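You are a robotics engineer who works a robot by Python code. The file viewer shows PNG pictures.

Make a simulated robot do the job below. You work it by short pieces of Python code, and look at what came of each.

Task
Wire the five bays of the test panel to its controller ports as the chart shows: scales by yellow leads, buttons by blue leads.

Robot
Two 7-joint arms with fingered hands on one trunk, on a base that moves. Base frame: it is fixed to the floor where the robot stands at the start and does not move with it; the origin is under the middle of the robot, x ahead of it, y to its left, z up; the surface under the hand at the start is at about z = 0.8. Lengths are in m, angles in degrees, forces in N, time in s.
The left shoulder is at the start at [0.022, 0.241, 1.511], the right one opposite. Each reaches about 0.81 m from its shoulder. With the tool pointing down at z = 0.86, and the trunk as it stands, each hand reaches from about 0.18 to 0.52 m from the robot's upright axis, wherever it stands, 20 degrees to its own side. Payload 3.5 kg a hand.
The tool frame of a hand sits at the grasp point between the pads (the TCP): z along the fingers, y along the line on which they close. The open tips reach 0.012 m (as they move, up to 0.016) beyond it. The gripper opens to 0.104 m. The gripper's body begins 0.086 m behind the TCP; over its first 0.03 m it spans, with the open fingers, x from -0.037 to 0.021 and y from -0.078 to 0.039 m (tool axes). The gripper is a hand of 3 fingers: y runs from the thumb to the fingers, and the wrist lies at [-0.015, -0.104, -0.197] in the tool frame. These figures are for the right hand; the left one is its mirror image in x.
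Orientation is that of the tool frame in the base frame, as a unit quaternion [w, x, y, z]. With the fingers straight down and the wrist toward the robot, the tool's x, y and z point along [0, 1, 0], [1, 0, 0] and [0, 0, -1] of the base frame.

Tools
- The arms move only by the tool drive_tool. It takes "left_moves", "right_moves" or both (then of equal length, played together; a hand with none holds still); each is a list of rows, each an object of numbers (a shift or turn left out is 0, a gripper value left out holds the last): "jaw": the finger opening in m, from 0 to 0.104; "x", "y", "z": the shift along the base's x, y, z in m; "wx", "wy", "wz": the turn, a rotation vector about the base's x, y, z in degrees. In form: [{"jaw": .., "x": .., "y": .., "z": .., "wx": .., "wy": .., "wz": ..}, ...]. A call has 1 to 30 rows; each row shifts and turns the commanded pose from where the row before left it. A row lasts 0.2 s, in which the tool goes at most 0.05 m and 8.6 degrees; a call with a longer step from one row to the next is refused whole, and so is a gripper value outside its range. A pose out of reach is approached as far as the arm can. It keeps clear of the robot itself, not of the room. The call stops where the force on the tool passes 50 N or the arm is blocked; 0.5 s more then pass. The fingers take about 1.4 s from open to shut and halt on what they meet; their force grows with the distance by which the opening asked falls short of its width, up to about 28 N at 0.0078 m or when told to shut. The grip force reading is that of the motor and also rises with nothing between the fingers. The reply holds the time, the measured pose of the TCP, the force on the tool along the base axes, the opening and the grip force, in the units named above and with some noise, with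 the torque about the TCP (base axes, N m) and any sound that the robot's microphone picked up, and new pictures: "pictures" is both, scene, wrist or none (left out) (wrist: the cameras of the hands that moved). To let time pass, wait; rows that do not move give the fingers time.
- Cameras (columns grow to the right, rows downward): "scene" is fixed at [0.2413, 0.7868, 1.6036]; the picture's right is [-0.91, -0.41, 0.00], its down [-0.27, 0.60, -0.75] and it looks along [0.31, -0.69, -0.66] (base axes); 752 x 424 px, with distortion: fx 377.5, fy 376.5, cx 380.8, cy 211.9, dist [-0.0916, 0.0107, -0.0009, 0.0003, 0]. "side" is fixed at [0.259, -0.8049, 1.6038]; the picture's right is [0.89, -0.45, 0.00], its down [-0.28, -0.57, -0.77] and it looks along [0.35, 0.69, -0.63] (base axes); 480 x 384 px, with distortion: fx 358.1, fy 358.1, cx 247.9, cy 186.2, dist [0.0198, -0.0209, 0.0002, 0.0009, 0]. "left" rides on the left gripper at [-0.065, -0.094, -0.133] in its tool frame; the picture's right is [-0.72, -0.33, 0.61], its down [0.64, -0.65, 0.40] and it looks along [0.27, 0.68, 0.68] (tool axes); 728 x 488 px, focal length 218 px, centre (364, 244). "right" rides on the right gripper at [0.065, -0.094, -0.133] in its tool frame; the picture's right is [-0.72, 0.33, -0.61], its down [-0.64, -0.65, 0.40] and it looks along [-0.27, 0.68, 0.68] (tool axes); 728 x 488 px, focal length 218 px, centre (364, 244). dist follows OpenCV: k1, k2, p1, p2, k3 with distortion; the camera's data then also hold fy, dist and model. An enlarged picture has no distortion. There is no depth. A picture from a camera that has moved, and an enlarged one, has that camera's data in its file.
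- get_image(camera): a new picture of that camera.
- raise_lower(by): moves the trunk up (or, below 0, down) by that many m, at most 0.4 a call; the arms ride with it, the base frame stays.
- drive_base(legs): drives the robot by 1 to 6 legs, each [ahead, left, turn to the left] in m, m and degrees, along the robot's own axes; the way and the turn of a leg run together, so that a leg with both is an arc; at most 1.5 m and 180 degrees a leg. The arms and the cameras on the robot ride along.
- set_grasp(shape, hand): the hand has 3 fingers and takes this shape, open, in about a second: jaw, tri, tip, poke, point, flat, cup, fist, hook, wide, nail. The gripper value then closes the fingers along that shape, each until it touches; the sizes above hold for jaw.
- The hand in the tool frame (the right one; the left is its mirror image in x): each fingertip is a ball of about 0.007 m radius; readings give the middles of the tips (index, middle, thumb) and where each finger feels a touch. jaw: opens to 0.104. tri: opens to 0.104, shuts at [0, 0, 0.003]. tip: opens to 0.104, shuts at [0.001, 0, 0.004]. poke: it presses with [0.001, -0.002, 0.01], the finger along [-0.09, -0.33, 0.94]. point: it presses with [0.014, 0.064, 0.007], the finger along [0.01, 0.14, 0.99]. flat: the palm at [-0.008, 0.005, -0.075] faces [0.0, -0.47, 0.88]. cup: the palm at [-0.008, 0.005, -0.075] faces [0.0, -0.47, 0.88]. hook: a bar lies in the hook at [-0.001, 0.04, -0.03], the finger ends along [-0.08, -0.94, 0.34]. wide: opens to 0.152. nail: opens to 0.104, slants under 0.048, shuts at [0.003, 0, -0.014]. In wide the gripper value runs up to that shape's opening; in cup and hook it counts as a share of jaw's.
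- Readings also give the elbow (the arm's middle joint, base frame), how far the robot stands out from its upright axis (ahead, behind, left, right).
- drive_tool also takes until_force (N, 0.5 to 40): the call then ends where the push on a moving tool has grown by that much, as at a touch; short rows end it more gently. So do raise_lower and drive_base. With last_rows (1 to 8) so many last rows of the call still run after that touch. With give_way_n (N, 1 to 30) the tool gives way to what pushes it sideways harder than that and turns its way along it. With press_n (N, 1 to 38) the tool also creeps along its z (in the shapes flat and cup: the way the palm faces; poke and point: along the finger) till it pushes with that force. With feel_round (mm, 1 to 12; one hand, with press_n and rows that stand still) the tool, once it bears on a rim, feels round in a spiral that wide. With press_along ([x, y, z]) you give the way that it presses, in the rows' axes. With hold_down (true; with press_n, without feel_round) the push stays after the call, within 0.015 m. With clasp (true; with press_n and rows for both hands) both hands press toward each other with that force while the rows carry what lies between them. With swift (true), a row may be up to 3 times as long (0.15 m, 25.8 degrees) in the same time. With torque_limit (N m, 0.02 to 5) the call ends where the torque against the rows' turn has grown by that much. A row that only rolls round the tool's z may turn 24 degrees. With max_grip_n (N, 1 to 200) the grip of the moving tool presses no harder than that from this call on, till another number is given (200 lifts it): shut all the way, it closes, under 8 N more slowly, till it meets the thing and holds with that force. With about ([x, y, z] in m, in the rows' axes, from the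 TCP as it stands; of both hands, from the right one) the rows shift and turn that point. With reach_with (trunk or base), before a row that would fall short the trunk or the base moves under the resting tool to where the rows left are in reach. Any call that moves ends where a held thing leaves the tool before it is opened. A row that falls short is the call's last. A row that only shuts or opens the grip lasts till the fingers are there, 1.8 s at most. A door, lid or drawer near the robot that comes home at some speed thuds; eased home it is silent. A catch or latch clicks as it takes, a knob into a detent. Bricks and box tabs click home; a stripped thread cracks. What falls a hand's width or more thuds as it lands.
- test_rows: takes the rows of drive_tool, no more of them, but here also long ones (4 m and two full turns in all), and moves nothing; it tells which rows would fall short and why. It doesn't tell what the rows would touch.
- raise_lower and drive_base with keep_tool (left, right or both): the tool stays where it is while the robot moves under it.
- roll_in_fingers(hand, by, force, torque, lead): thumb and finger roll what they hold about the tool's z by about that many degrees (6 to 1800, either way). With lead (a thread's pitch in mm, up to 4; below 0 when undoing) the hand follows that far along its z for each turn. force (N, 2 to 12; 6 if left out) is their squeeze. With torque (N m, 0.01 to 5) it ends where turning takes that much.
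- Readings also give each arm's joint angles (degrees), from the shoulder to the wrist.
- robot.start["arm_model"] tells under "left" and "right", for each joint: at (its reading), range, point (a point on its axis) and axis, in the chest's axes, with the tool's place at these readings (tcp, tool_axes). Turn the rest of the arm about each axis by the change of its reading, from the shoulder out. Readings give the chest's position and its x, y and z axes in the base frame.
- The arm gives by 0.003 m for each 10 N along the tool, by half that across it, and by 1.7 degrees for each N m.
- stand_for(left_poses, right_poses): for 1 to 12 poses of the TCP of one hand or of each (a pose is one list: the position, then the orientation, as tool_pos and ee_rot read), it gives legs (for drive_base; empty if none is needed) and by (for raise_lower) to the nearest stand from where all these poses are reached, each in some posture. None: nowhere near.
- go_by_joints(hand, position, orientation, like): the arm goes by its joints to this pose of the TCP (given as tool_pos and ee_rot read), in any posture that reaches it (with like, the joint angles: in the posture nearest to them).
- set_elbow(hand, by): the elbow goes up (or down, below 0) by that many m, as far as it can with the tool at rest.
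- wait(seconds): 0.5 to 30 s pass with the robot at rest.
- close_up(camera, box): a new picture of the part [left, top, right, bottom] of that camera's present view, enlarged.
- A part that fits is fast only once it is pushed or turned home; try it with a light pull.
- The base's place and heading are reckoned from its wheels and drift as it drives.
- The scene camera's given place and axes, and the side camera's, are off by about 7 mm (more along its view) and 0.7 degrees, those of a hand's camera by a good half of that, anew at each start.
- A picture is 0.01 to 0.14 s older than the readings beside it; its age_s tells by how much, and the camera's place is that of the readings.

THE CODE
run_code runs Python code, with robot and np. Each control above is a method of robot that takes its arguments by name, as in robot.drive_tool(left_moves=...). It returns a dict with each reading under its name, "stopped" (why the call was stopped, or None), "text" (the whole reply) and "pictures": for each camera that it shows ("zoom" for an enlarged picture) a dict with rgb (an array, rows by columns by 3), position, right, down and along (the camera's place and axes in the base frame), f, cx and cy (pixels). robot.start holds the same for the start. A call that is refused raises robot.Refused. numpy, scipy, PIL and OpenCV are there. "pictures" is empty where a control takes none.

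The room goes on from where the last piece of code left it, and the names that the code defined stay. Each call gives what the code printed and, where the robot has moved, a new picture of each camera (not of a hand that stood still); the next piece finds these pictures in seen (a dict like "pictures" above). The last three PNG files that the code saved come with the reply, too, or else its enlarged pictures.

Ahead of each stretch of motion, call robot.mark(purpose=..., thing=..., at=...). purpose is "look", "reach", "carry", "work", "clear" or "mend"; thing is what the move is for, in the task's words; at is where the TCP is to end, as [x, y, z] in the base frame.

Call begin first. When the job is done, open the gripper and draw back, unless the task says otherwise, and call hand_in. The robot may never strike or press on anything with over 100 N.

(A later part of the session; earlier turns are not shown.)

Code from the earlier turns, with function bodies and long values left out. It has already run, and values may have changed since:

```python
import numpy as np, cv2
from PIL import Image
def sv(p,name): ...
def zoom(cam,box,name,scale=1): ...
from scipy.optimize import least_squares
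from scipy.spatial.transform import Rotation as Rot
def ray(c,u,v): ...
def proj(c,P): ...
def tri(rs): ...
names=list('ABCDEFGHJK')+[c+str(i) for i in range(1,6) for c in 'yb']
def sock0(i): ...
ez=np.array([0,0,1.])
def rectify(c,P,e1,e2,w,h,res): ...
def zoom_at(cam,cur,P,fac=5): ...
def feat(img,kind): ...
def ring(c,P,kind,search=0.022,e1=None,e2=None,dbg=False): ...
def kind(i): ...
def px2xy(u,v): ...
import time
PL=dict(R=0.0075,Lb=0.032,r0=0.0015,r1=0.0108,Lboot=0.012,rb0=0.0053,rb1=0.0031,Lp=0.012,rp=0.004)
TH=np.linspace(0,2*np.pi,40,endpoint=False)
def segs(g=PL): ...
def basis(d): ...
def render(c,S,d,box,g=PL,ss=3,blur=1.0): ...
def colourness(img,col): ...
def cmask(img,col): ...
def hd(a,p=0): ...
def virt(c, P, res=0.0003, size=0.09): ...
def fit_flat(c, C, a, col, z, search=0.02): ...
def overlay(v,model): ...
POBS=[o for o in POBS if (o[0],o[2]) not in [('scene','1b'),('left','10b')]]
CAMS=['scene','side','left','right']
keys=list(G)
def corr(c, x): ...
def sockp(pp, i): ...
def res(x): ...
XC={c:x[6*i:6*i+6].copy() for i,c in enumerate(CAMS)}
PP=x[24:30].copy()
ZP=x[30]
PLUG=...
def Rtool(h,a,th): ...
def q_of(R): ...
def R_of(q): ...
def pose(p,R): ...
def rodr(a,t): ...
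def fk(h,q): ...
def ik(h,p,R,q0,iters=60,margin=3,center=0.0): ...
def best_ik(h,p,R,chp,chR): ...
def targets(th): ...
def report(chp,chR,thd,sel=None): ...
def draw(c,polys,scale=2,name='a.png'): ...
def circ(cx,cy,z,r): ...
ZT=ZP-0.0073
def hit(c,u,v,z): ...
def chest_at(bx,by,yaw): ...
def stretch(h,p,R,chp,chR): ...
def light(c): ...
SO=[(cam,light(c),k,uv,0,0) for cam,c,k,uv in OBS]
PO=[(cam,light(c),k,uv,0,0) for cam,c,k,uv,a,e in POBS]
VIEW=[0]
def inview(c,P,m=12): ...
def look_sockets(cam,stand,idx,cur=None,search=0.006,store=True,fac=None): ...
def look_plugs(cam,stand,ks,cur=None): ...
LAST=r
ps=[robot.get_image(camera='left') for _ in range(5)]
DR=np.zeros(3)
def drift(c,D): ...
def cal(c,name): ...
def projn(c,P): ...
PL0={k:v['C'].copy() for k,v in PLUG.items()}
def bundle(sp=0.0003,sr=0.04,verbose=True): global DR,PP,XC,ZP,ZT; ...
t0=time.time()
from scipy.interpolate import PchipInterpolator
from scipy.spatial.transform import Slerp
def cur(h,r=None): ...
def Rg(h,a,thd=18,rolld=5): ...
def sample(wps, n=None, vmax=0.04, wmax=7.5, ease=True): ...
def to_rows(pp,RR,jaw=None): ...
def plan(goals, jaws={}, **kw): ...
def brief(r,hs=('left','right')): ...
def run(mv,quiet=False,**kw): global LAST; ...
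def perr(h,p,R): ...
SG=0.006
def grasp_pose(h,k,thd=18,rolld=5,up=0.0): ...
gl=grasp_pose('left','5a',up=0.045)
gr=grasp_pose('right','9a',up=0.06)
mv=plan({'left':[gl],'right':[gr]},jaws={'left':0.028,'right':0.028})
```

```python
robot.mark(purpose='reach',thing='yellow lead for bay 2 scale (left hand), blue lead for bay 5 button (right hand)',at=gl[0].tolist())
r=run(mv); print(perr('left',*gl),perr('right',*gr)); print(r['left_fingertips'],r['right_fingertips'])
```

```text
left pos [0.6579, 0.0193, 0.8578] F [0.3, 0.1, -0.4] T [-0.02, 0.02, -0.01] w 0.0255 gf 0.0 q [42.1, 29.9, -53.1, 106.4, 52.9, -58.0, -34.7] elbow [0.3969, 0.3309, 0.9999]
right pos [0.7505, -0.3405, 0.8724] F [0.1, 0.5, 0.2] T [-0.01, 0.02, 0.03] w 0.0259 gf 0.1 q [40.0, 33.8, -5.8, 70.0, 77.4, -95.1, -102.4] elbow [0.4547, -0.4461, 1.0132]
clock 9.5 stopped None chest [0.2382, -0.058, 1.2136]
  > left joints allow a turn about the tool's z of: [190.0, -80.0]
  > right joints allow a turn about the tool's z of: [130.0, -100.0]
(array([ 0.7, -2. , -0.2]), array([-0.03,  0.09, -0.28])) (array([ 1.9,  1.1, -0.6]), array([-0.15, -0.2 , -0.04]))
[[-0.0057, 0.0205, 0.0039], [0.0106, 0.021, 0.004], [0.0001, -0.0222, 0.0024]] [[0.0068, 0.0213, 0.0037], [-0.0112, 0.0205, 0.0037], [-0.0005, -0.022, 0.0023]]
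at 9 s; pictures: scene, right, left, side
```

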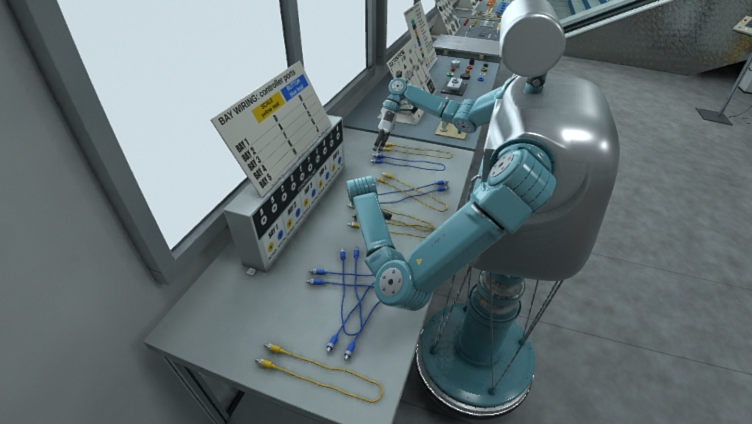

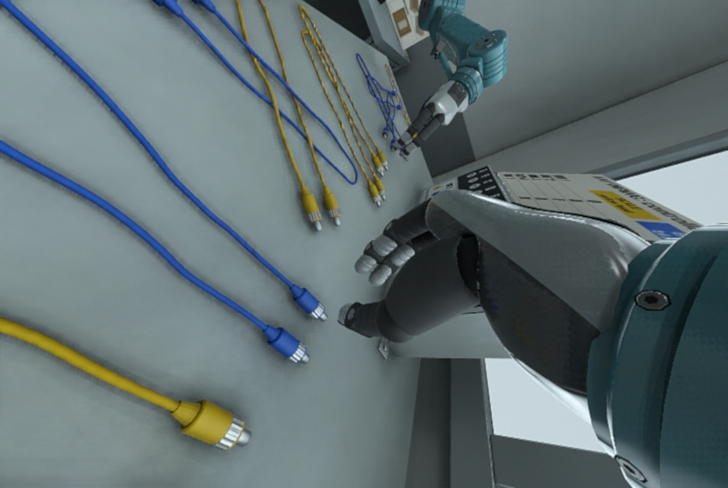

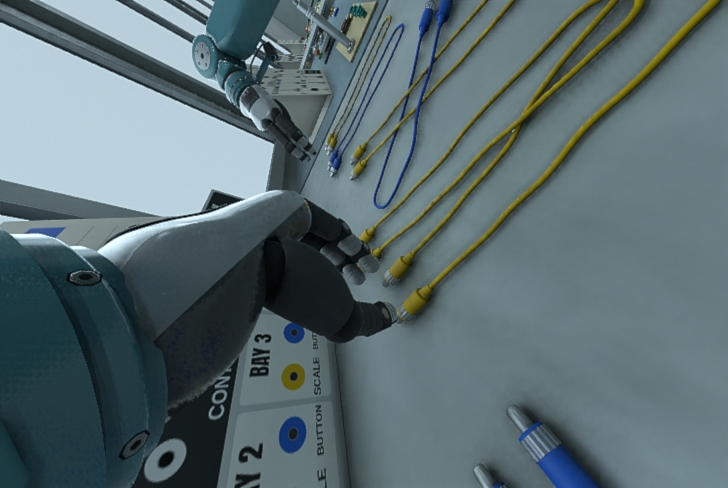

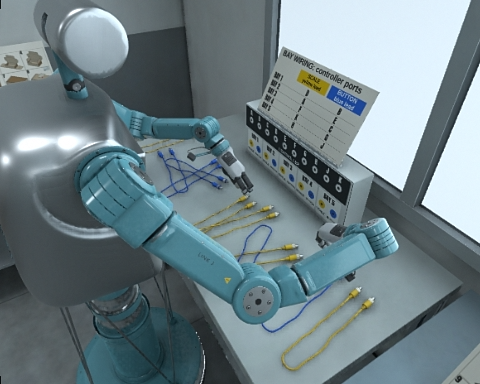

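```python
cl=robot.get_image(camera='left')['pictures']['left']; cr=robot.get_image(camera='right')['pictures']['right']
tiles=[]; ZZ={}
for cam,c,ks in (('left',cl,['5a','5b','3b']),('right',cr,['9a','9b','10a'])):
    row=[]
    for k in ks:
        p=PLUG[k]; z=zoom_at(cam,cal(c,cam),p['C'],3); zc=cal(z,cam); ZZ[k]=(cam,z)
        f=fit_flat(zc,p['C'],p['a'],p['col'],ZP,0.006); print(cam,k,np.round((f['C']-p['C'])*1000,1),round(np.degrees(f['a']-p['a']),1),round(f['err'],2))
        v=virt(zc,f['C'],0.00015,0.08); n=v['rgb'].shape[0]
        row.append(overlay(v,render(v,f['C']+0.016*hd(f['a']),hd(f['a']),(0,0,n,n))))
    tiles.append(np.hstack(row))
Image.fromarray(np.vstack(tiles)).save('a.png')
zoom('side',[195,140,275,210],'b',2)
zoom('left',[300,200,460,340],'c',2)
```

```text
left 5a [0.1 3.6 0. ] -0.7 0.21
left 5b [-0.2  4.1  0. ] -0.6 0.21
left 3b [ 5.  -6.1  0. ] 0.1 0.48
right 9a [ 3.1 -0.9  0. ] 1.2 0.19
right 9b [ 3.2 -0.8  0. ] 1.1 0.19
right 10a [ 3.3 -0.6  0. ] 0.8 0.18
b 1964.3 310.8 253.5 (384, 480, 3)
c 761.7 308.2 153.4 (488, 728, 3)
at 9 s; pictures: a.png, b.png, c.png
```

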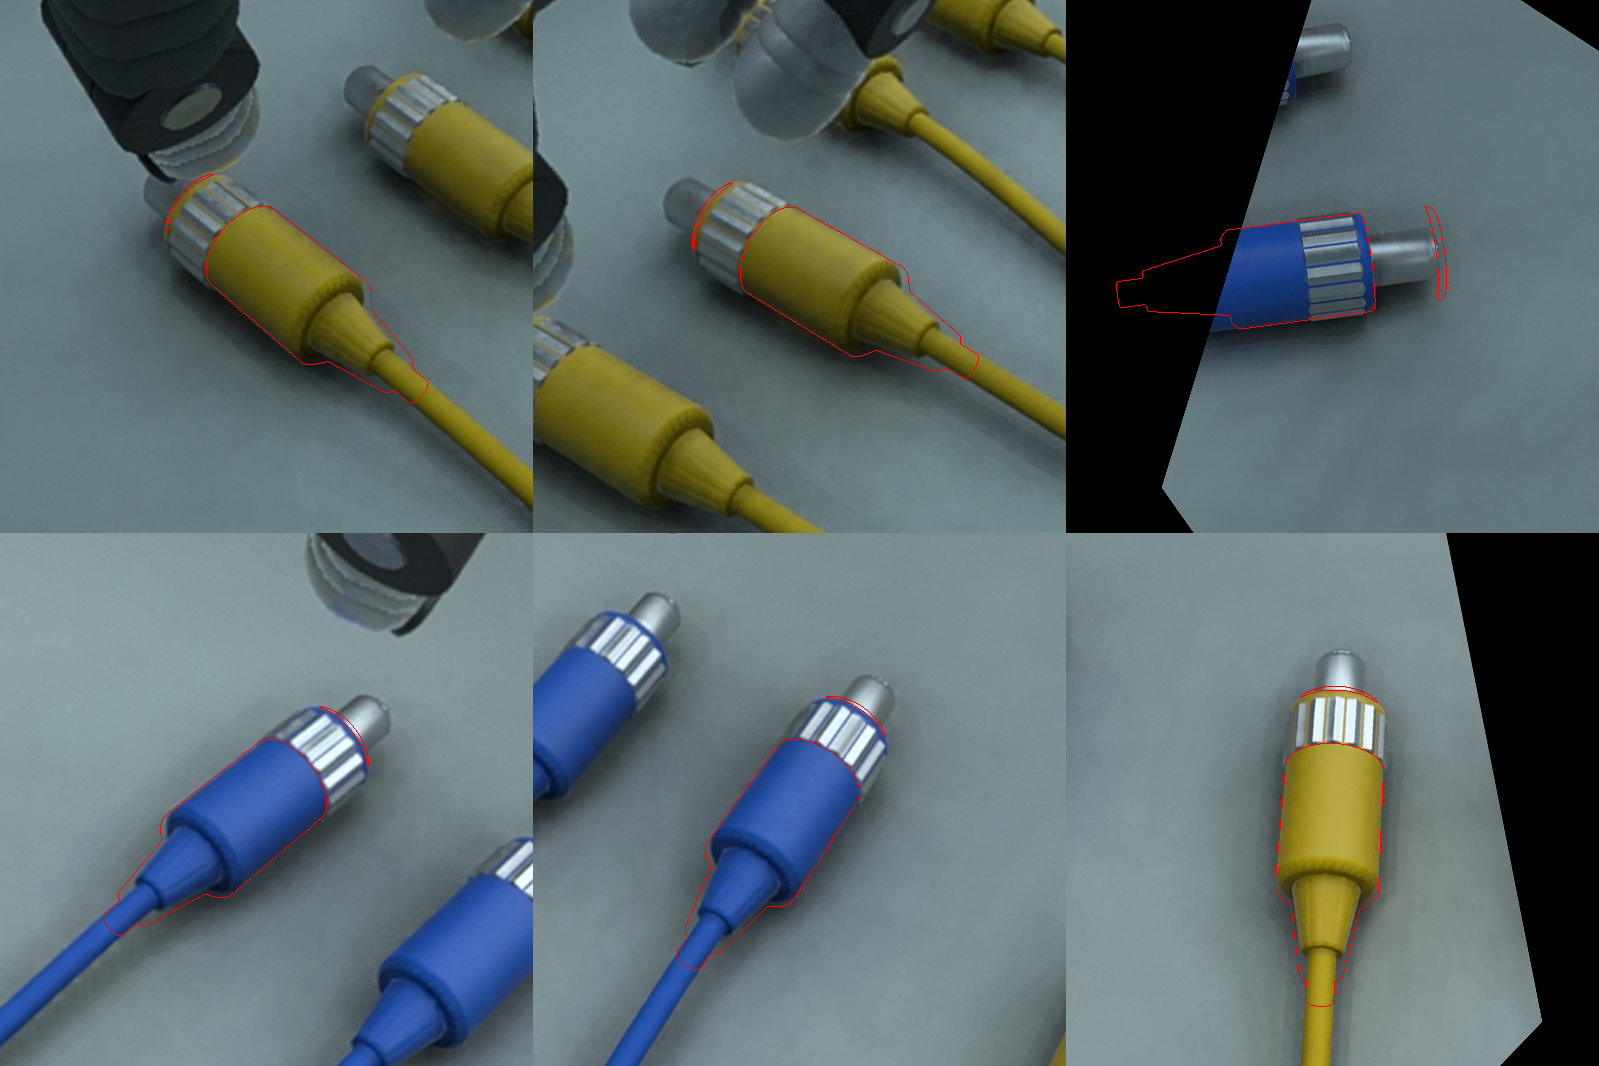

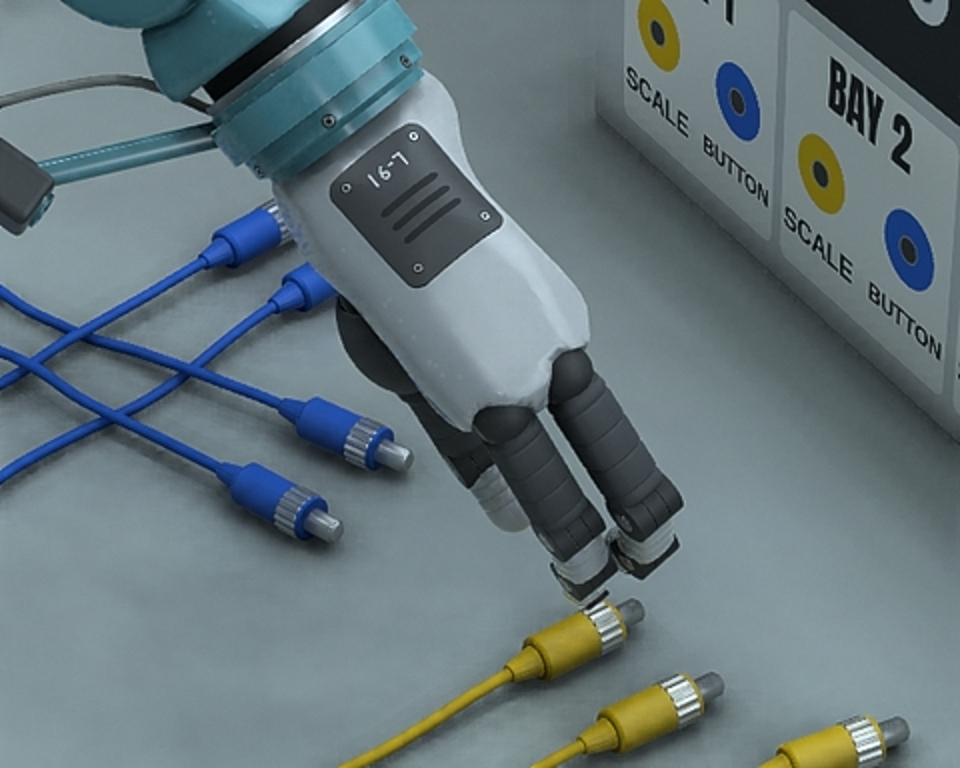

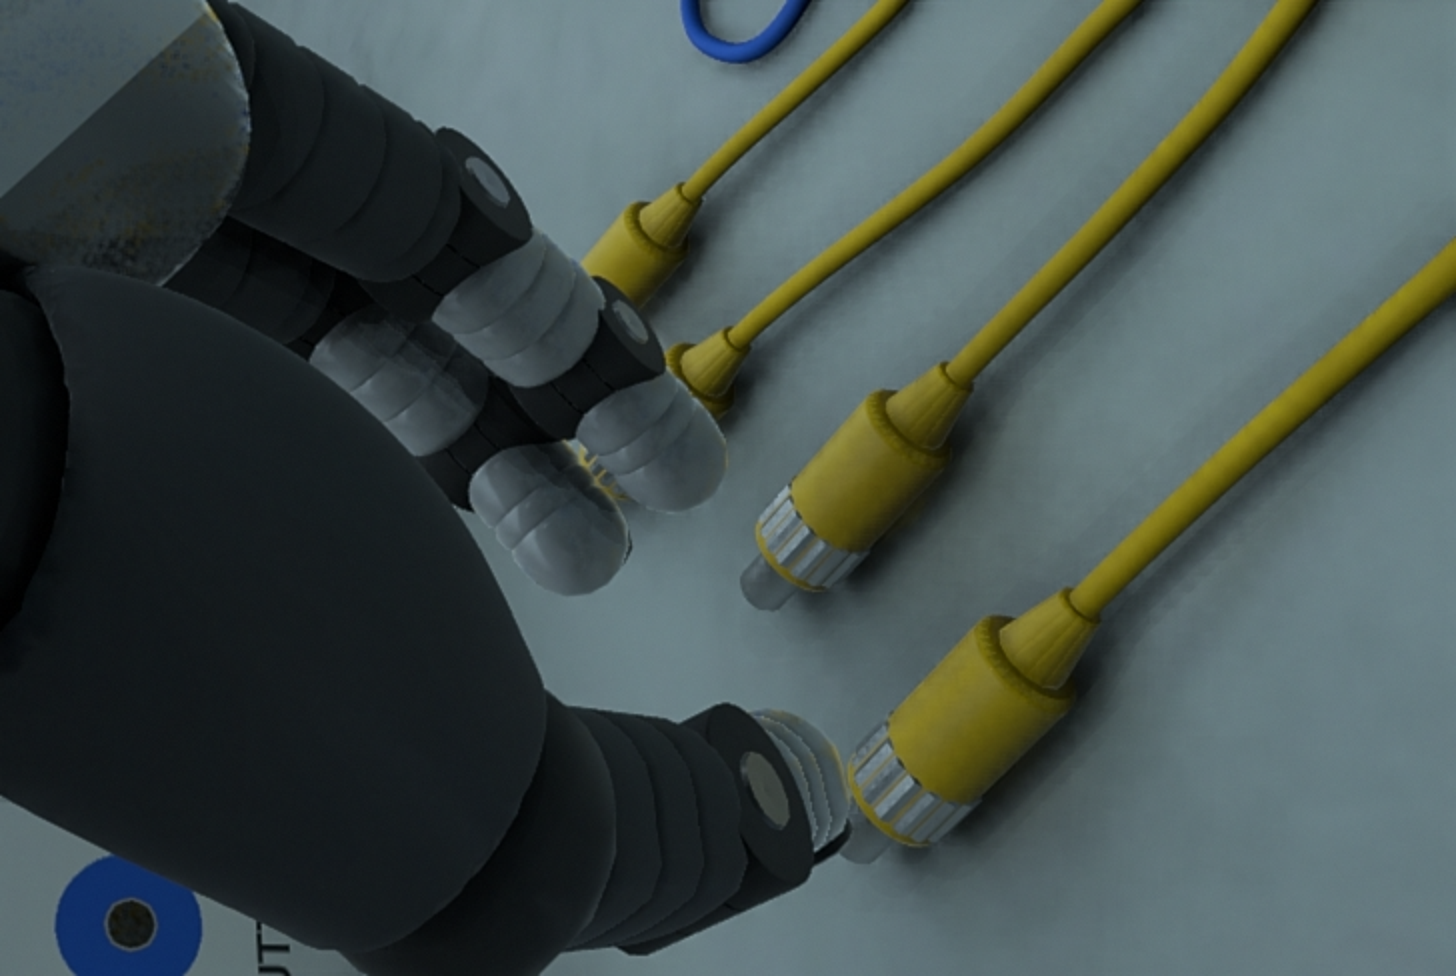

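```python
def segs(g=None):
    g=g or PL; R=g['R'];Lb=g['Lb']
    return [(-Lb-g['Lboot']-0.010,0.002,-Lb-g['Lboot'],0.002,1),(-Lb-g['Lboot'],g['rb1'],-Lb,g['rb0'],1),(-Lb,R-0.0008,-Lb+0.0008,R,1),(-Lb+0.0008,R,-g['r1'],R,1),
            (-g['r1'],R+0.0003,-g['r0'],R+0.0003,0.1),(-g['r0'],R,-0.0008,R,1),(-0.0008,R,0,R-0.0008,1),(0,g['rp'],g['Lp']-0.0015,g['rp'],0),(g['Lp']-0.0015,g['rp'],g['Lp'],g['rp']-0.0013,0)]
def wmask(v,S,d,pad=9):
    n=v['rgb'].shape[0]; g=dict(PL); 
    a,b=basis(d); circ_=np.outer(np.cos(TH),a)+np.outer(np.sin(TH),b); m=np.zeros((n,n),np.uint8)
    pts=np.vstack([proj(v,S+0.001*d+(PL['R']+0.002)*circ_),proj(v,S-(PL['Lb']+0.002)*d+(PL['R']+0.002)*circ_),proj(v,S-(PL['Lb']+PL['Lboot']+0.001)*d+0.0045*circ_)])
    cv2.fillConvexPoly(m,cv2.convexHull(np.round(pts).astype(np.int32)),1); return m>0
def fit_dims(zc,C,a,col):
    v=virt(zc,C,0.00015,0.08); n=v['rgb'].shape[0]; M=cv2.GaussianBlur(cmask(v['rgb'],col),(0,0),2); kk=['R','Lb','r1','Lboot','rb0','rb1']
    def mdl(p):
        g=dict(PL)
        for i,k in enumerate(kk): g[k]+=p[3+i]*0.001
        d=hd(a+p[2]*0.03); return render(v,C+np.array([p[0],p[1],0])*0.001+0.016*d,d,(0,0,n,n),g=g,ss=2,blur=2.2)
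    W=wmask(v,C+0.016*hd(a),hd(a)); p=np.zeros(9)
    for it in range(12):
        r=(mdl(p)-M)[W]; J=np.stack([(mdl(p+e*0.15)-mdl(p-e*0.15))[W]/0.3 for e in np.eye(9)],1)
        p+=-np.linalg.solve(J.T@J+1*np.eye(9),J.T@r)
    return {k:round(PL[k]*1000+p[3+i],2) for i,k in enumerate(kk)},np.sqrt(np.mean(r**2))
for k in ['5a','5b','9a','9b','10a']:
    cam,z=ZZ[k]; zc=cal(z,cam); p=PLUG[k]; f=fit_flat(zc,p['C'],p['a'],p['col'],ZP,0.006); print(k,*fit_dims(zc,f['C'],f['a'],p['col']))
for cam,z,k,uv,a,e in POBS:
    if k in('3b','5a'): 
        p=PLUG[k]; zc=drift(corr(z,XC[cam]),DR); print(cam,k,*fit_dims(zc,p['C'],p['a'],p['col']))
```

```text
5a {'R': np.float64(7.14), 'Lb': np.float64(29.69), 'r1': np.float64(9.96), 'Lboot': np.float64(13.9), 'rb0': np.float64(4.92), 'rb1': np.float64(1.63)} 0.06402718
5b {'R': np.float64(7.11), 'Lb': np.float64(29.73), 'r1': np.float64(9.98), 'Lboot': np.float64(10.19), 'rb0': np.float64(4.66), 'rb1': np.float64(2.68)} 0.0606612
9a {'R': np.float64(7.28), 'Lb': np.float64(29.87), 'r1': np.float64(9.98), 'Lboot': np.float64(13.59), 'rb0': np.float64(5.21), 'rb1': np.float64(1.7)} 0.05574899
9b {'R': np.float64(7.33), 'Lb': np.float64(29.86), 'r1': np.float64(9.97), 'Lboot': np.float64(13.97), 'rb0': np.float64(5.17), 'rb1': np.float64(1.66)} 0.056707896
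10a {'R': np.float64(7.35), 'Lb': np.float64(29.83), 'r1': np.float64(9.88), 'Lboot': np.float64(13.92), 'rb0': np.float64(5.16), 'rb1': np.float64(1.71)} 0.06062349
scene 3b {'R': np.float64(7.3), 'Lb': np.float64(29.85), 'r1': np.float64(9.9), 'Lboot': np.float64(13.31), 'rb0': np.float64(5.49), 'rb1': np.float64(2.09)} 0.056878086
scene 5a {'R': np.float64(7.28), 'Lb': np.float64(29.61), 'r1': np.float64(9.84), 'Lboot': np.float64(14.17), 'rb0': np.float64(5.09), 'rb1': np.float64(1.53)} 0.059073877
side 3b {'R': np.float64(7.36), 'Lb': np.float64(30.36), 'r1': np.float64(9.77), 'Lboot': np.float64(9.71), 'rb0': np.float64(4.99), 'rb1': np.float64(2.91)} 0.077700146
side 5a {'R': np.float64(7.41), 'Lb': np.float64(29.72), 'r1': np.float64(9.83), 'Lboot': np.float64(11.44), 'rb0': np.float64(5.4), 'rb1': np.float64(2.49)} 0.063245565
left 3b {'R': np.float64(7.46), 'Lb': np.float64(29.8), 'r1': np.float64(9.66), 'Lboot': np.float64(12.01), 'rb0': np.float64(5.26), 'rb1': np.float64(2.2)} 0.057035405
left 5a {'R': np.float64(7.31), 'Lb': np.float64(29.74), 'r1': np.float64(9.91), 'Lboot': np.float64(13.44), 'rb0': np.float64(5.29), 'rb1': np.float64(1.86)} 0.055216867
right 3b {'R': np.float64(7.32), 'Lb': np.float64(29.94), 'r1': np.float64(9.72), 'Lboot': np.float64(9.98), 'rb0': np.float64(4.93), 'rb1': np.float64(2.86)} 0.05426352
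right 5a {'R': np.float64(7.36), 'Lb': np.float64(29.63), 'r1': np.float64(9.77), 'Lboot': np.float64(12.9), 'rb0': np.float64(5.53), 'rb1': np.float64(2.09)} 0.06782925
at 9 s; pictures: none, as the robot has not moved
```

```python
PL.update(R=0.0073,Lb=0.0299,r0=0.0015,r1=0.0099,Lboot=0.010,rb0=0.005,rb1=0.0028,Lp=0.012,rp=0.004); HB=0.015
def fit_flat(c,C,a,col,z,search=0.02,das=(-16,-8,0,8,16),res=0.00025):
    C=np.array([C[0],C[1],z])
    if search>0:
        v=virt(c,C,0.0004,0.075+2*search); n=v['rgb'].shape[0]
        M=cmask(v['rgb'],col); best=None; m=int(0.072/0.0004/2)
        for da in np.radians(das):
            T=render(v,C+HB*hd(a+da),hd(a+da),(n//2-m,n//2-m,2*m,2*m),ss=1)
            R_=cv2.matchTemplate(M,T,cv2.TM_CCORR)-0.5*(T*T).sum()
            iy,ix=np.unravel_index(R_.argmax(),R_.shape)
            if best is None or R_.max()>best[0]: best=(R_.max(),a+da,ix+m,iy+m)
        o,dd=ray(v,best[2]+(n/2-n//2),best[3]+(n/2-n//2)); C=o+dd*(z-o[2])/dd[2]; a=best[1]
    v=virt(c,C,res,0.08); n=v['rgb'].shape[0]; M=cv2.GaussianBlur(cmask(v['rgb'],col),(0,0),1.5)
    def mdl(p): 
        d=hd(a+p[2]*0.03); return render(v,C+np.array([p[0],p[1],0])*0.001+HB*d,d,(0,0,n,n),ss=2,blur=1.9)
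    p=np.zeros(3)
    for it in range(12):
        d=hd(a+p[2]*0.03); W=wmask(v,C+np.array([p[0],p[1],0])*0.001+HB*d,d)
        r=(mdl(p)-M)[W]; J=np.stack([(mdl(p+e*0.2)-mdl(p-e*0.2))[W]/0.4 for e in np.eye(3)],1)
        w=1/np.sqrt(1+(r/0.4)**2); st=-np.linalg.lstsq(J*w[:,None],r*w,rcond=None)[0]; p+=st
        if abs(st).max()<0.02: break
    return dict(C=C+np.array([p[0],p[1],0])*0.001,a=a+p[2]*0.03,err=float(np.sqrt(np.mean(r**2))),v=v,model=mdl(p))
PO=[]; AA={k:[] for k in keys}
for cam,z,k,uv,a,e in POBS:
    p=PLUG[k]; zc=drift(corr(z,XC[cam]),DR); f=fit_flat(zc,p['C'],p['a'],p['col'],ZP,0)
    PO.append((cam,light(z),k,proj(zc,f['C'])[0],0,0)); AA[k].append(f['a'])
for k in keys: PLUG[k]['a']=float(np.median(AA[k]))
def look_plugs(cam,stand,ks,cur=None,store=True,search=0.006):
    cur=cur or robot.get_image(camera=cam)['pictures'][cam]; cc=cal(cur,cam); out={}
    for k in ks:
        p=PLUG[k]
        if not inview(cc,p['C']): continue
        z=zoom_at(cam,cc,p['C'],float(np.clip(np.linalg.norm(p['C']-cc['position'])*12,2,6))); zc=cal(z,cam)
        f=fit_flat(zc,p['C'],p['a'],p['col'],ZP,search); out[k]=(np.round((f['C']-p['C'])*1000,1).tolist(),round(np.degrees(f['a']-p['a']),1),round(f['err'],2))
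        if store and f['err']<0.13: PO.append((cam,light(z),k,proj(zc,f['C'])[0],stand,VIEW[0]))
    return out
bundle(verbose=False)
for k in keys: PLUG[k]['C']=PL0[k].copy()
for cam,ks in [('left',['5a','5b','7a','7b','9a','10b','8b']),('right',['9a','9b','10a','7a','7b','6a','6b','5b'])]:
    o=look_sockets(cam,1,range(20)); print(cam,{names[k]:np.round(v*1000,1).tolist() for k,v in o.items()})
    print(look_plugs(cam,1,ks))
bundle()
for k in keys: PLUG[k]['C']=PL0[k].copy()
Image.new('RGB',(8,8)).save('a.png')
```

```text
left {'D': [-0.2, 2.7, -1.5], 'b2': [-0.2, 2.7, -0.7], 'y3': [-0.3, 3.0, -0.7]}
{'5a': ([0.6, 3.6, 0.0], np.float64(-0.4), 0.08), '5b': ([0.4, 3.9, 0.0], np.float64(-0.3), 0.08), '7a': ([0.3, 4.6, 0.0], np.float64(-0.3), 0.09), '7b': ([0.2, 5.2, 0.0], np.float64(-0.8), 0.1), '9a': ([-0.1, 4.3, 0.0], np.float64(-0.0), 0.25), '10b': ([-1.2, 8.4, 0.0], np.float64(4.8), 0.37), '8b': ([1.2, 5.1, 0.0], np.float64(0.1), 0.07)}
right {}
{'9a': ([3.4, -0.5, 0.0], np.float64(0.2), 0.05), '9b': ([3.4, -0.5, 0.0], np.float64(0.2), 0.05), '10a': ([3.5, -0.4, 0.0], np.float64(0.2), 0.05), '7a': ([3.5, -1.3, 0.0], np.float64(-0.3), 0.07), '7b': ([3.5, -1.2, 0.0], np.float64(0.4), 0.06), '6a': ([3.4, -4.0, 0.0], np.float64(-2.9), 0.28), '6b': ([3.2, -1.1, 0.0], np.float64(2.0), 0.22), '5b': ([3.5, -2.7, 0.0], np.float64(1.1), 0.23)}
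scene [-6.7 -2.1 -4.4] [ 0.59  0.83 -0.24] sd [1.2 0.8 1.3] [0.02 0.06 0.05]
side [-0.9 -1.3 -0.3] [ 0.53  0.21 -0.26] sd [1.1 0.9 1.3] [0.02 0.06 0.05]
left [-3.7 -3.   0.9] [-0.53 -0.06  0.21] sd [0.8 0.4 0.8] [0.06 0.04 0.05]
right [ 0.1 -0.3  0. ] [ 0.35  0.03 -0.01] sd [0.7 0.5 0.9] [0.06 0.04 0.06]
panel [0.83035 0.01832 0.96192 0.0839  0.05196 0.09996 0.80969] 4.81 sd [0.29 0.35 1.01 1.29 0.04 0.08 0.97]
drift [ 3.5 -0.6 -0.1]
rms 0.044799055043297384 0.10544951440262457
('left', 0) [0.34 0.11 0.35] [-0.023  0.007  0.029]
('left', 1) [ 0.54  0.45 -0.25] [-0.001  0.102  0.005]
('left', 3) [-0.8  -0.43  0.21] [ 0.044 -0.071 -0.038]
('left', 5) [-0.15 -0.19 -0.31] [-0.034 -0.04   0.01 ]
('right', 0) [ 0.53  0.16 -0.19] [-0.008  0.099 -0.009]
('right', 2) [-0.49 -0.67  0.5 ] [ 0.049 -0.073 -0.027]
('right', 4) [-0.08  0.51 -0.1 ] [-0.03  -0.032  0.025]
('right', 6) [ 0.05  0.   -0.22] [-0.002  0.007  0.01 ]
at 9 s; pictures: a.png
```

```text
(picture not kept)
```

```python
def tips(h,r=None):
    r=r or LAST; p,R=cur(h,r); return p+np.array(r[h+'_fingertips'])@R.T
def view_of(cam,P,res=0.00015,size=0.09,cur_=None):
    cur_=cur_ or robot.get_image(camera=cam)['pictures'][cam]; cc=cal(cur_,cam); dist=np.linalg.norm(P-cc['position'])
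    H=cur_['rgb'].shape[0]; off=((P-cc['position'])@cc['along'])/dist
    fac=float(np.clip(H/(size*1.45/dist/off**2*cur_['f']),1,6))
    zc=cal(zoom_at(cam,cc,P,fac),cam); return virt(zc,P,res,size),zc
def draw_tips(v,h,im=None):
    im=v['rgb'].copy() if im is None else im
    for t in tips(h):
        u=proj(v,t)[0]-0.5; rr=0.007*v['f']/np.linalg.norm(t-v['position'])
        cv2.circle(im,tuple(np.round(u*16).astype(int)),int(rr*16),(255,0,0),1,cv2.LINE_AA,4)
    return im
def bright(im,g=0.6): return (255*(im/255.)**g).astype(np.uint8)
rows=[]
for h,cams in (('left',['left','right','side']),('right',['right','left','scene'])):
    rows.append(np.hstack([draw_tips(v,h,bright(v['rgb'])) for v in [view_of(c,cur(h)[0])[0] for c in cams]]))
Image.fromarray(np.vstack(rows)).save('a.png')
```

```text
at 9 s; pictures: a.png
```

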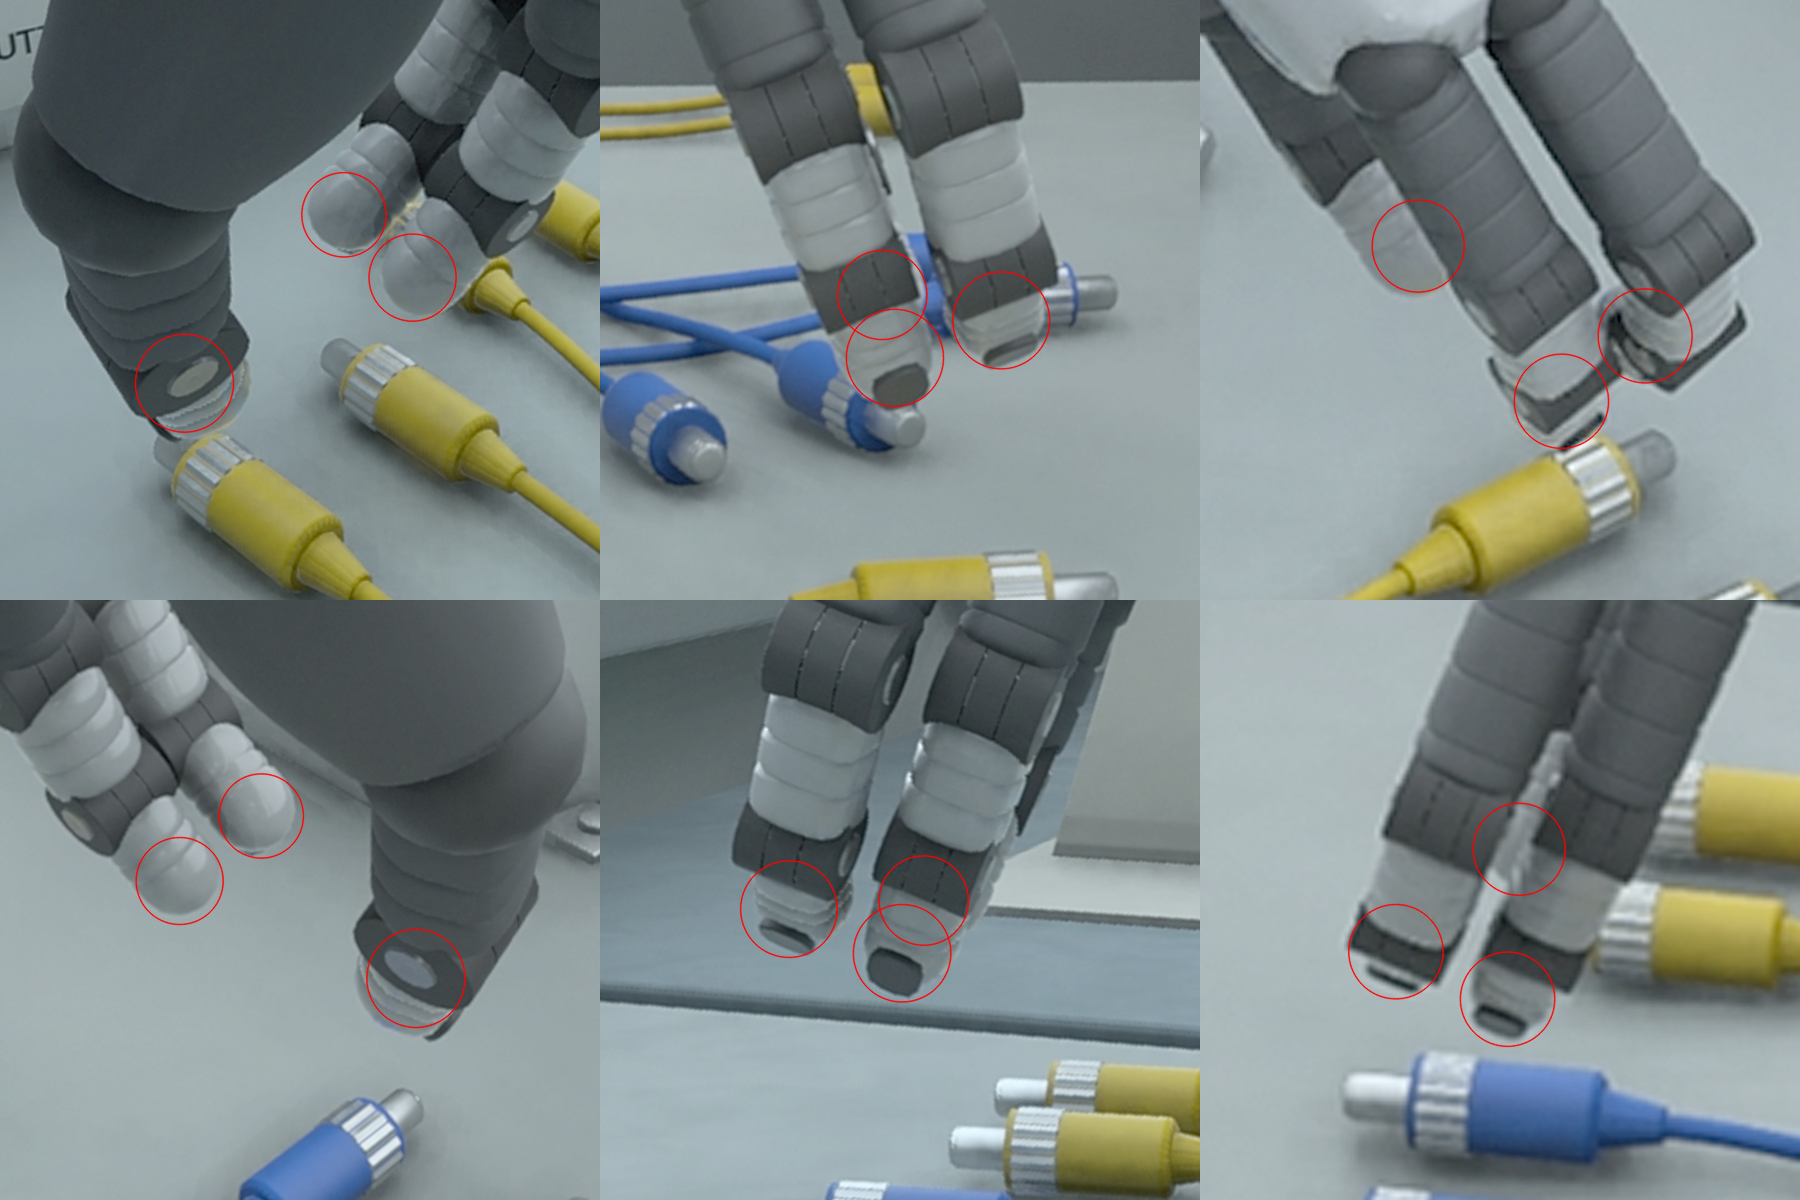

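```python
print(look_plugs('left',1,['5a','5b'],store=False)); print(PLUG['5a'],ZP)
g=grasp_pose('left','5a',up=0.003)
robot.mark(purpose='reach',thing='yellow lead for bay 2 scale',at=grasp_pose('left','5a')[0].tolist())
mid=grasp_pose('left','5a',up=0.02)
r=run(plan({'left':[mid,g]},vmax=0.02)); print(perr('left',*g)); print('tips over table',tips('left')[:,2]-ZT-0.007)
rows=[np.hstack([draw_tips(v,'left',bright(v['rgb'])) for v in [view_of(c,cur('left')[0])[0] for c in ['left','right','side']]])]
Image.fromarray(np.vstack(rows)).save('a.png')
```

```text
{'5a': ([-0.3, 0.3, 0.0], np.float64(-0.3), 0.07), '5b': ([-0.3, 0.3, 0.0], np.float64(-0.7), 0.08)}
{'C': array([0.66563436, 0.02324746, 0.80969129]), 'a': 0.20195671545065086, 'col': 'y'} 0.8096912858035994
left pos [0.6585, 0.0242, 0.8171] F [-0.1, 0.0, -0.3] T [-0.01, -0.01, 0.02] w 0.0255 gf 0.1 q [39.1, 29.5, -54.3, 101.2, 52.1, -52.3, -38.7] elbow [0.3864, 0.3251, 0.9892]
clock 10.7 stopped None chest [0.2382, -0.058, 1.2136]
  > left joints allow a turn about the tool's z of: [200.0, -70.0]
(array([-1.2,  1.8,  0.2]), array([ 0.09, -0.  ,  0.22]))
tips over table [0.0040105  0.00898237 0.0035665 ]
at 11 s; pictures: scene, left, side, a.png
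```

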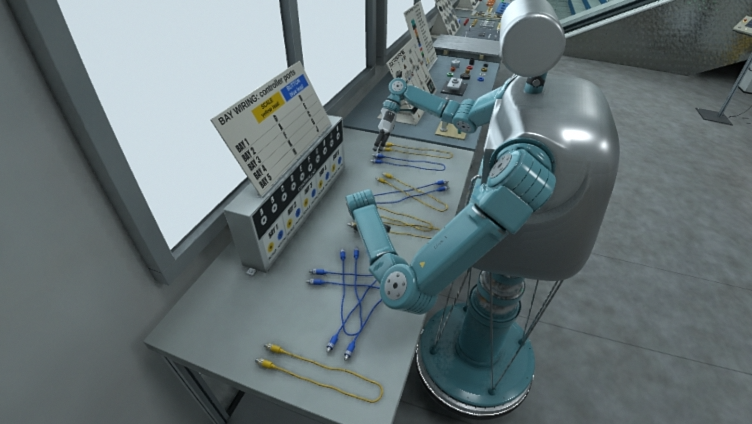

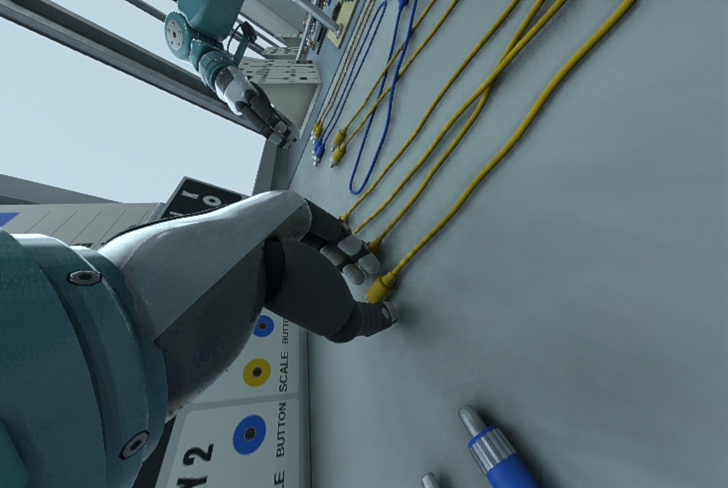

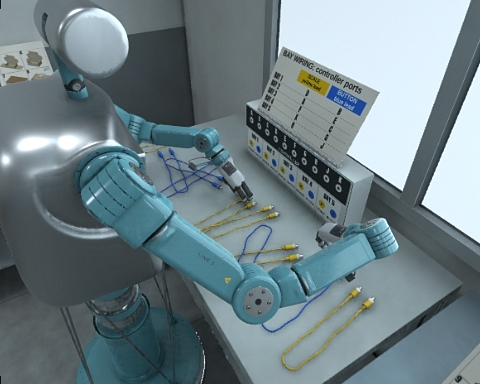

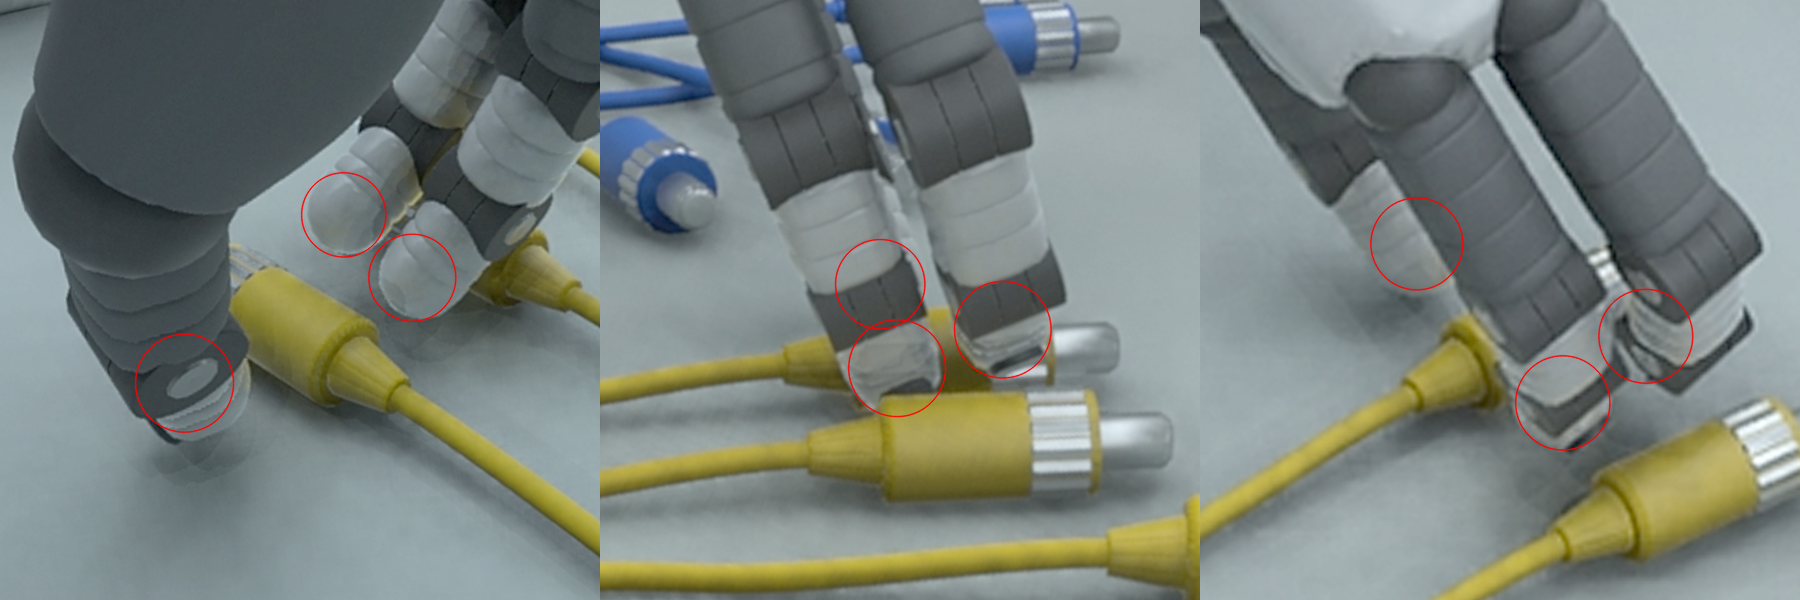

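```python
CMD={'left':cur('left'),'right':gr}
def plan(goals,jaws={},**kw):
    W={h:[CMD[h]]+list(g) for h,g in goals.items()}
    n=max(len(sample(w,**kw)[0])-1 for w in W.values())
    return {h+'_moves':to_rows(*sample(w,n=n,**kw),jaw=jaws.get(h)) for h,w in W.items()}
def run(mv,quiet=False,**kw):
    global LAST
    r=robot.drive_tool(**mv,**kw); LAST=r
    for k,rows in mv.items():
        h=k.split('_')[0]; p,R=CMD[h]; p=p.copy()
        for w in rows:
            p=p+np.array([w.get('x',0),w.get('y',0),w.get('z',0)]); R=Rot.from_rotvec(np.radians([w.get('wx',0),w.get('wy',0),w.get('wz',0)])).as_matrix()@R
        CMD[h]=(p,R)
        if r['stopped'] or 'press_n' in kw or np.linalg.norm(p-cur(h)[0])>0.008: CMD[h]=cur(h)
    if not quiet: brief(r,[k.split('_')[0] for k in mv])
    return r
g=grasp_pose('left','5a',up=0.0005); d=g[0]-CMD['left'][0]
rows=[dict(x=d[0]/2,y=d[1]/2,z=d[2]/2)]*2+[dict(z=-0.0005)]*7
r=run({'left_moves':rows},until_force=1.5); print(perr('left',*grasp_pose('left','5a'))); print('tips over table',tips('left')[:,2]-ZT-0.007)
```

```text
left pos [0.66, 0.0211, 0.8154] F [0.2, 0.0, -0.1] T [0.01, 0.02, -0.02] w 0.0256 gf 0.1 q [39.2, 28.9, -54.6, 100.4, 51.9, -52.1, -38.9] elbow [0.3883, 0.3242, 0.9888]
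clock 12.2 stopped stopped in row 5 (left hand): the force on the tool changed by as much as was asked; the commanded pose now lies on the row's line, as far along as the tool got chest [0.2382, -0.058, 1.2136]
  > left joints allow a turn about the tool's z of: [200.0, -70.0]
  > stopped in row 5 (left hand): the force on the tool changed by as much as was asked; the commanded pose now lies on the row's line, as far along as the tool got
(array([ 0.3, -1.3,  1.5]), array([ 0.09, -0.  ,  0.22]))
tips over table [0.0023105  0.00728237 0.0018665 ]
at 12 s; pictures: scene, side
```

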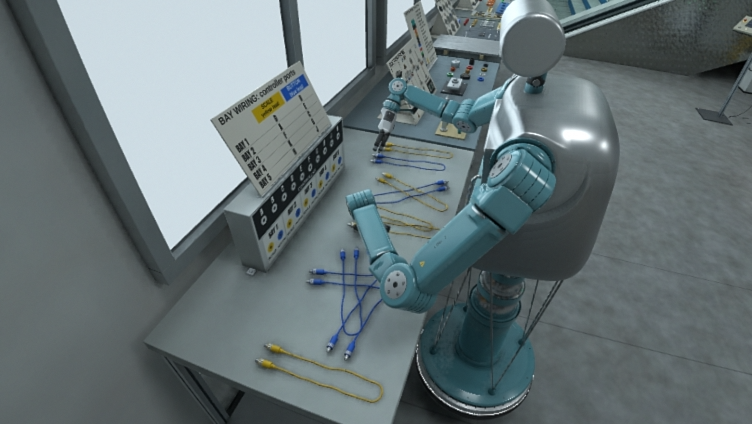

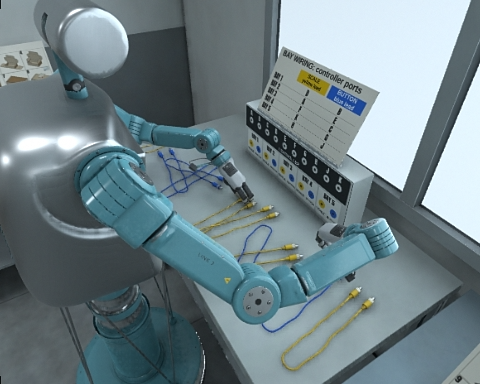

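```python
r=run({'left_moves':[dict(jaw=0.0)]},max_grip_n=20); print(r['text']); print('tips over table',tips('left')[:,2]-ZT-0.007)
def three(h,cams,P=None,name='a.png',size=0.09):
    vs=[view_of(c,cur(h)[0] if P is None else P,res=size/600,size=size) for c in cams]
    Image.fromarray(np.hstack([bright(v['rgb']) for v,_ in vs])).save(name); return vs
vs=three('left',['left','right','side'])
```

```text
left pos [0.6606, 0.0217, 0.8157] F [-0.4, 0.1, 0.9] T [0.0, 0.0, 0.02] w 0.0059 gf 19.9 q [39.2, 28.9, -54.5, 100.5, 51.9, -52.1, -38.8] elbow [0.3883, 0.3242, 0.9888]
clock 13.5 stopped None chest [0.238, -0.058, 1.2136]
  > left_touch: [[-0.0054, 0.0062, 0.0053], [0.0116, 0.0051, 0.0082], [0.0001, -0.0068, 0.0045]]
  > left joints allow a turn about the tool's z of: [200.0, -70.0]
clock: 13.5
left_tool_pos: [0.6606, 0.0217, 0.8157]
left_ee_rot: [0.027, 0.981, 0.108, 0.16]
left_force: [-0.4, 0.1, 0.9]
left_mean force: [-0.05, 0.0, 0.54]
left_ft_torque: [0.0, 0.0, 0.02]
left_grip_width: 0.0059
left_gripper_force: 19.9
left_shape: jaw
left_fingertips: [[-0.0046, 0.0098, 0.0058], [0.0106, 0.0088, 0.0033], [0.0009, -0.012, 0.0033]]
left_touch: [[-0.0054, 0.0062, 0.0053], [0.0116, 0.0051, 0.0082], [0.0001, -0.0068, 0.0045]]
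left_joint angles: [39.2, 28.9, -54.5, 100.5, 51.9, -52.1, -38.8]
left_elbow: [0.3883, 0.3242, 0.9888]
right_tool_pos: [0.7503, -0.3404, 0.8722]
right_ee_rot: [0.152, -0.104, 0.981, 0.06]
right_force: [-0.2, 0.6, 0.2]
right_mean force: [0.12, 0.16, -0.31]
right_ft_torque: [0.01, -0.02, -0.01]
right_grip_width: 0.0259
right_gripper_force: 0.0
right_shape: jaw
right_fingertips: [[0.0068, 0.0213, 0.0037], [-0.0112, 0.0205, 0.0037], [-0.0005, -0.022, 0.0023]]
right_joint angles: [40.0, 33.8, -5.7, 69.9, 77.4, -95.1, -102.5]
right_elbow: [0.4547, -0.4461, 1.0132]
left joints allow a turn about the tool's z of: [200.0, -70.0]
trunk travel left (down, up): [-0.308, 0.446]
robot x, y, heading: [0.1948, -0.0605, 5.1]
stands out: [0.549, 0.24, 0.44, 0.505]
chest position: [0.238, -0.058, 1.2136]
chest axes: [[0.9889, 0.0866, -0.1208], [-0.0873, 0.9962, 0.0], [0.1203, 0.0106, 0.9927]]
tips over table [0.00025485 0.00721703 0.00240957]
at 14 s; pictures: scene, left, side, a.png
```

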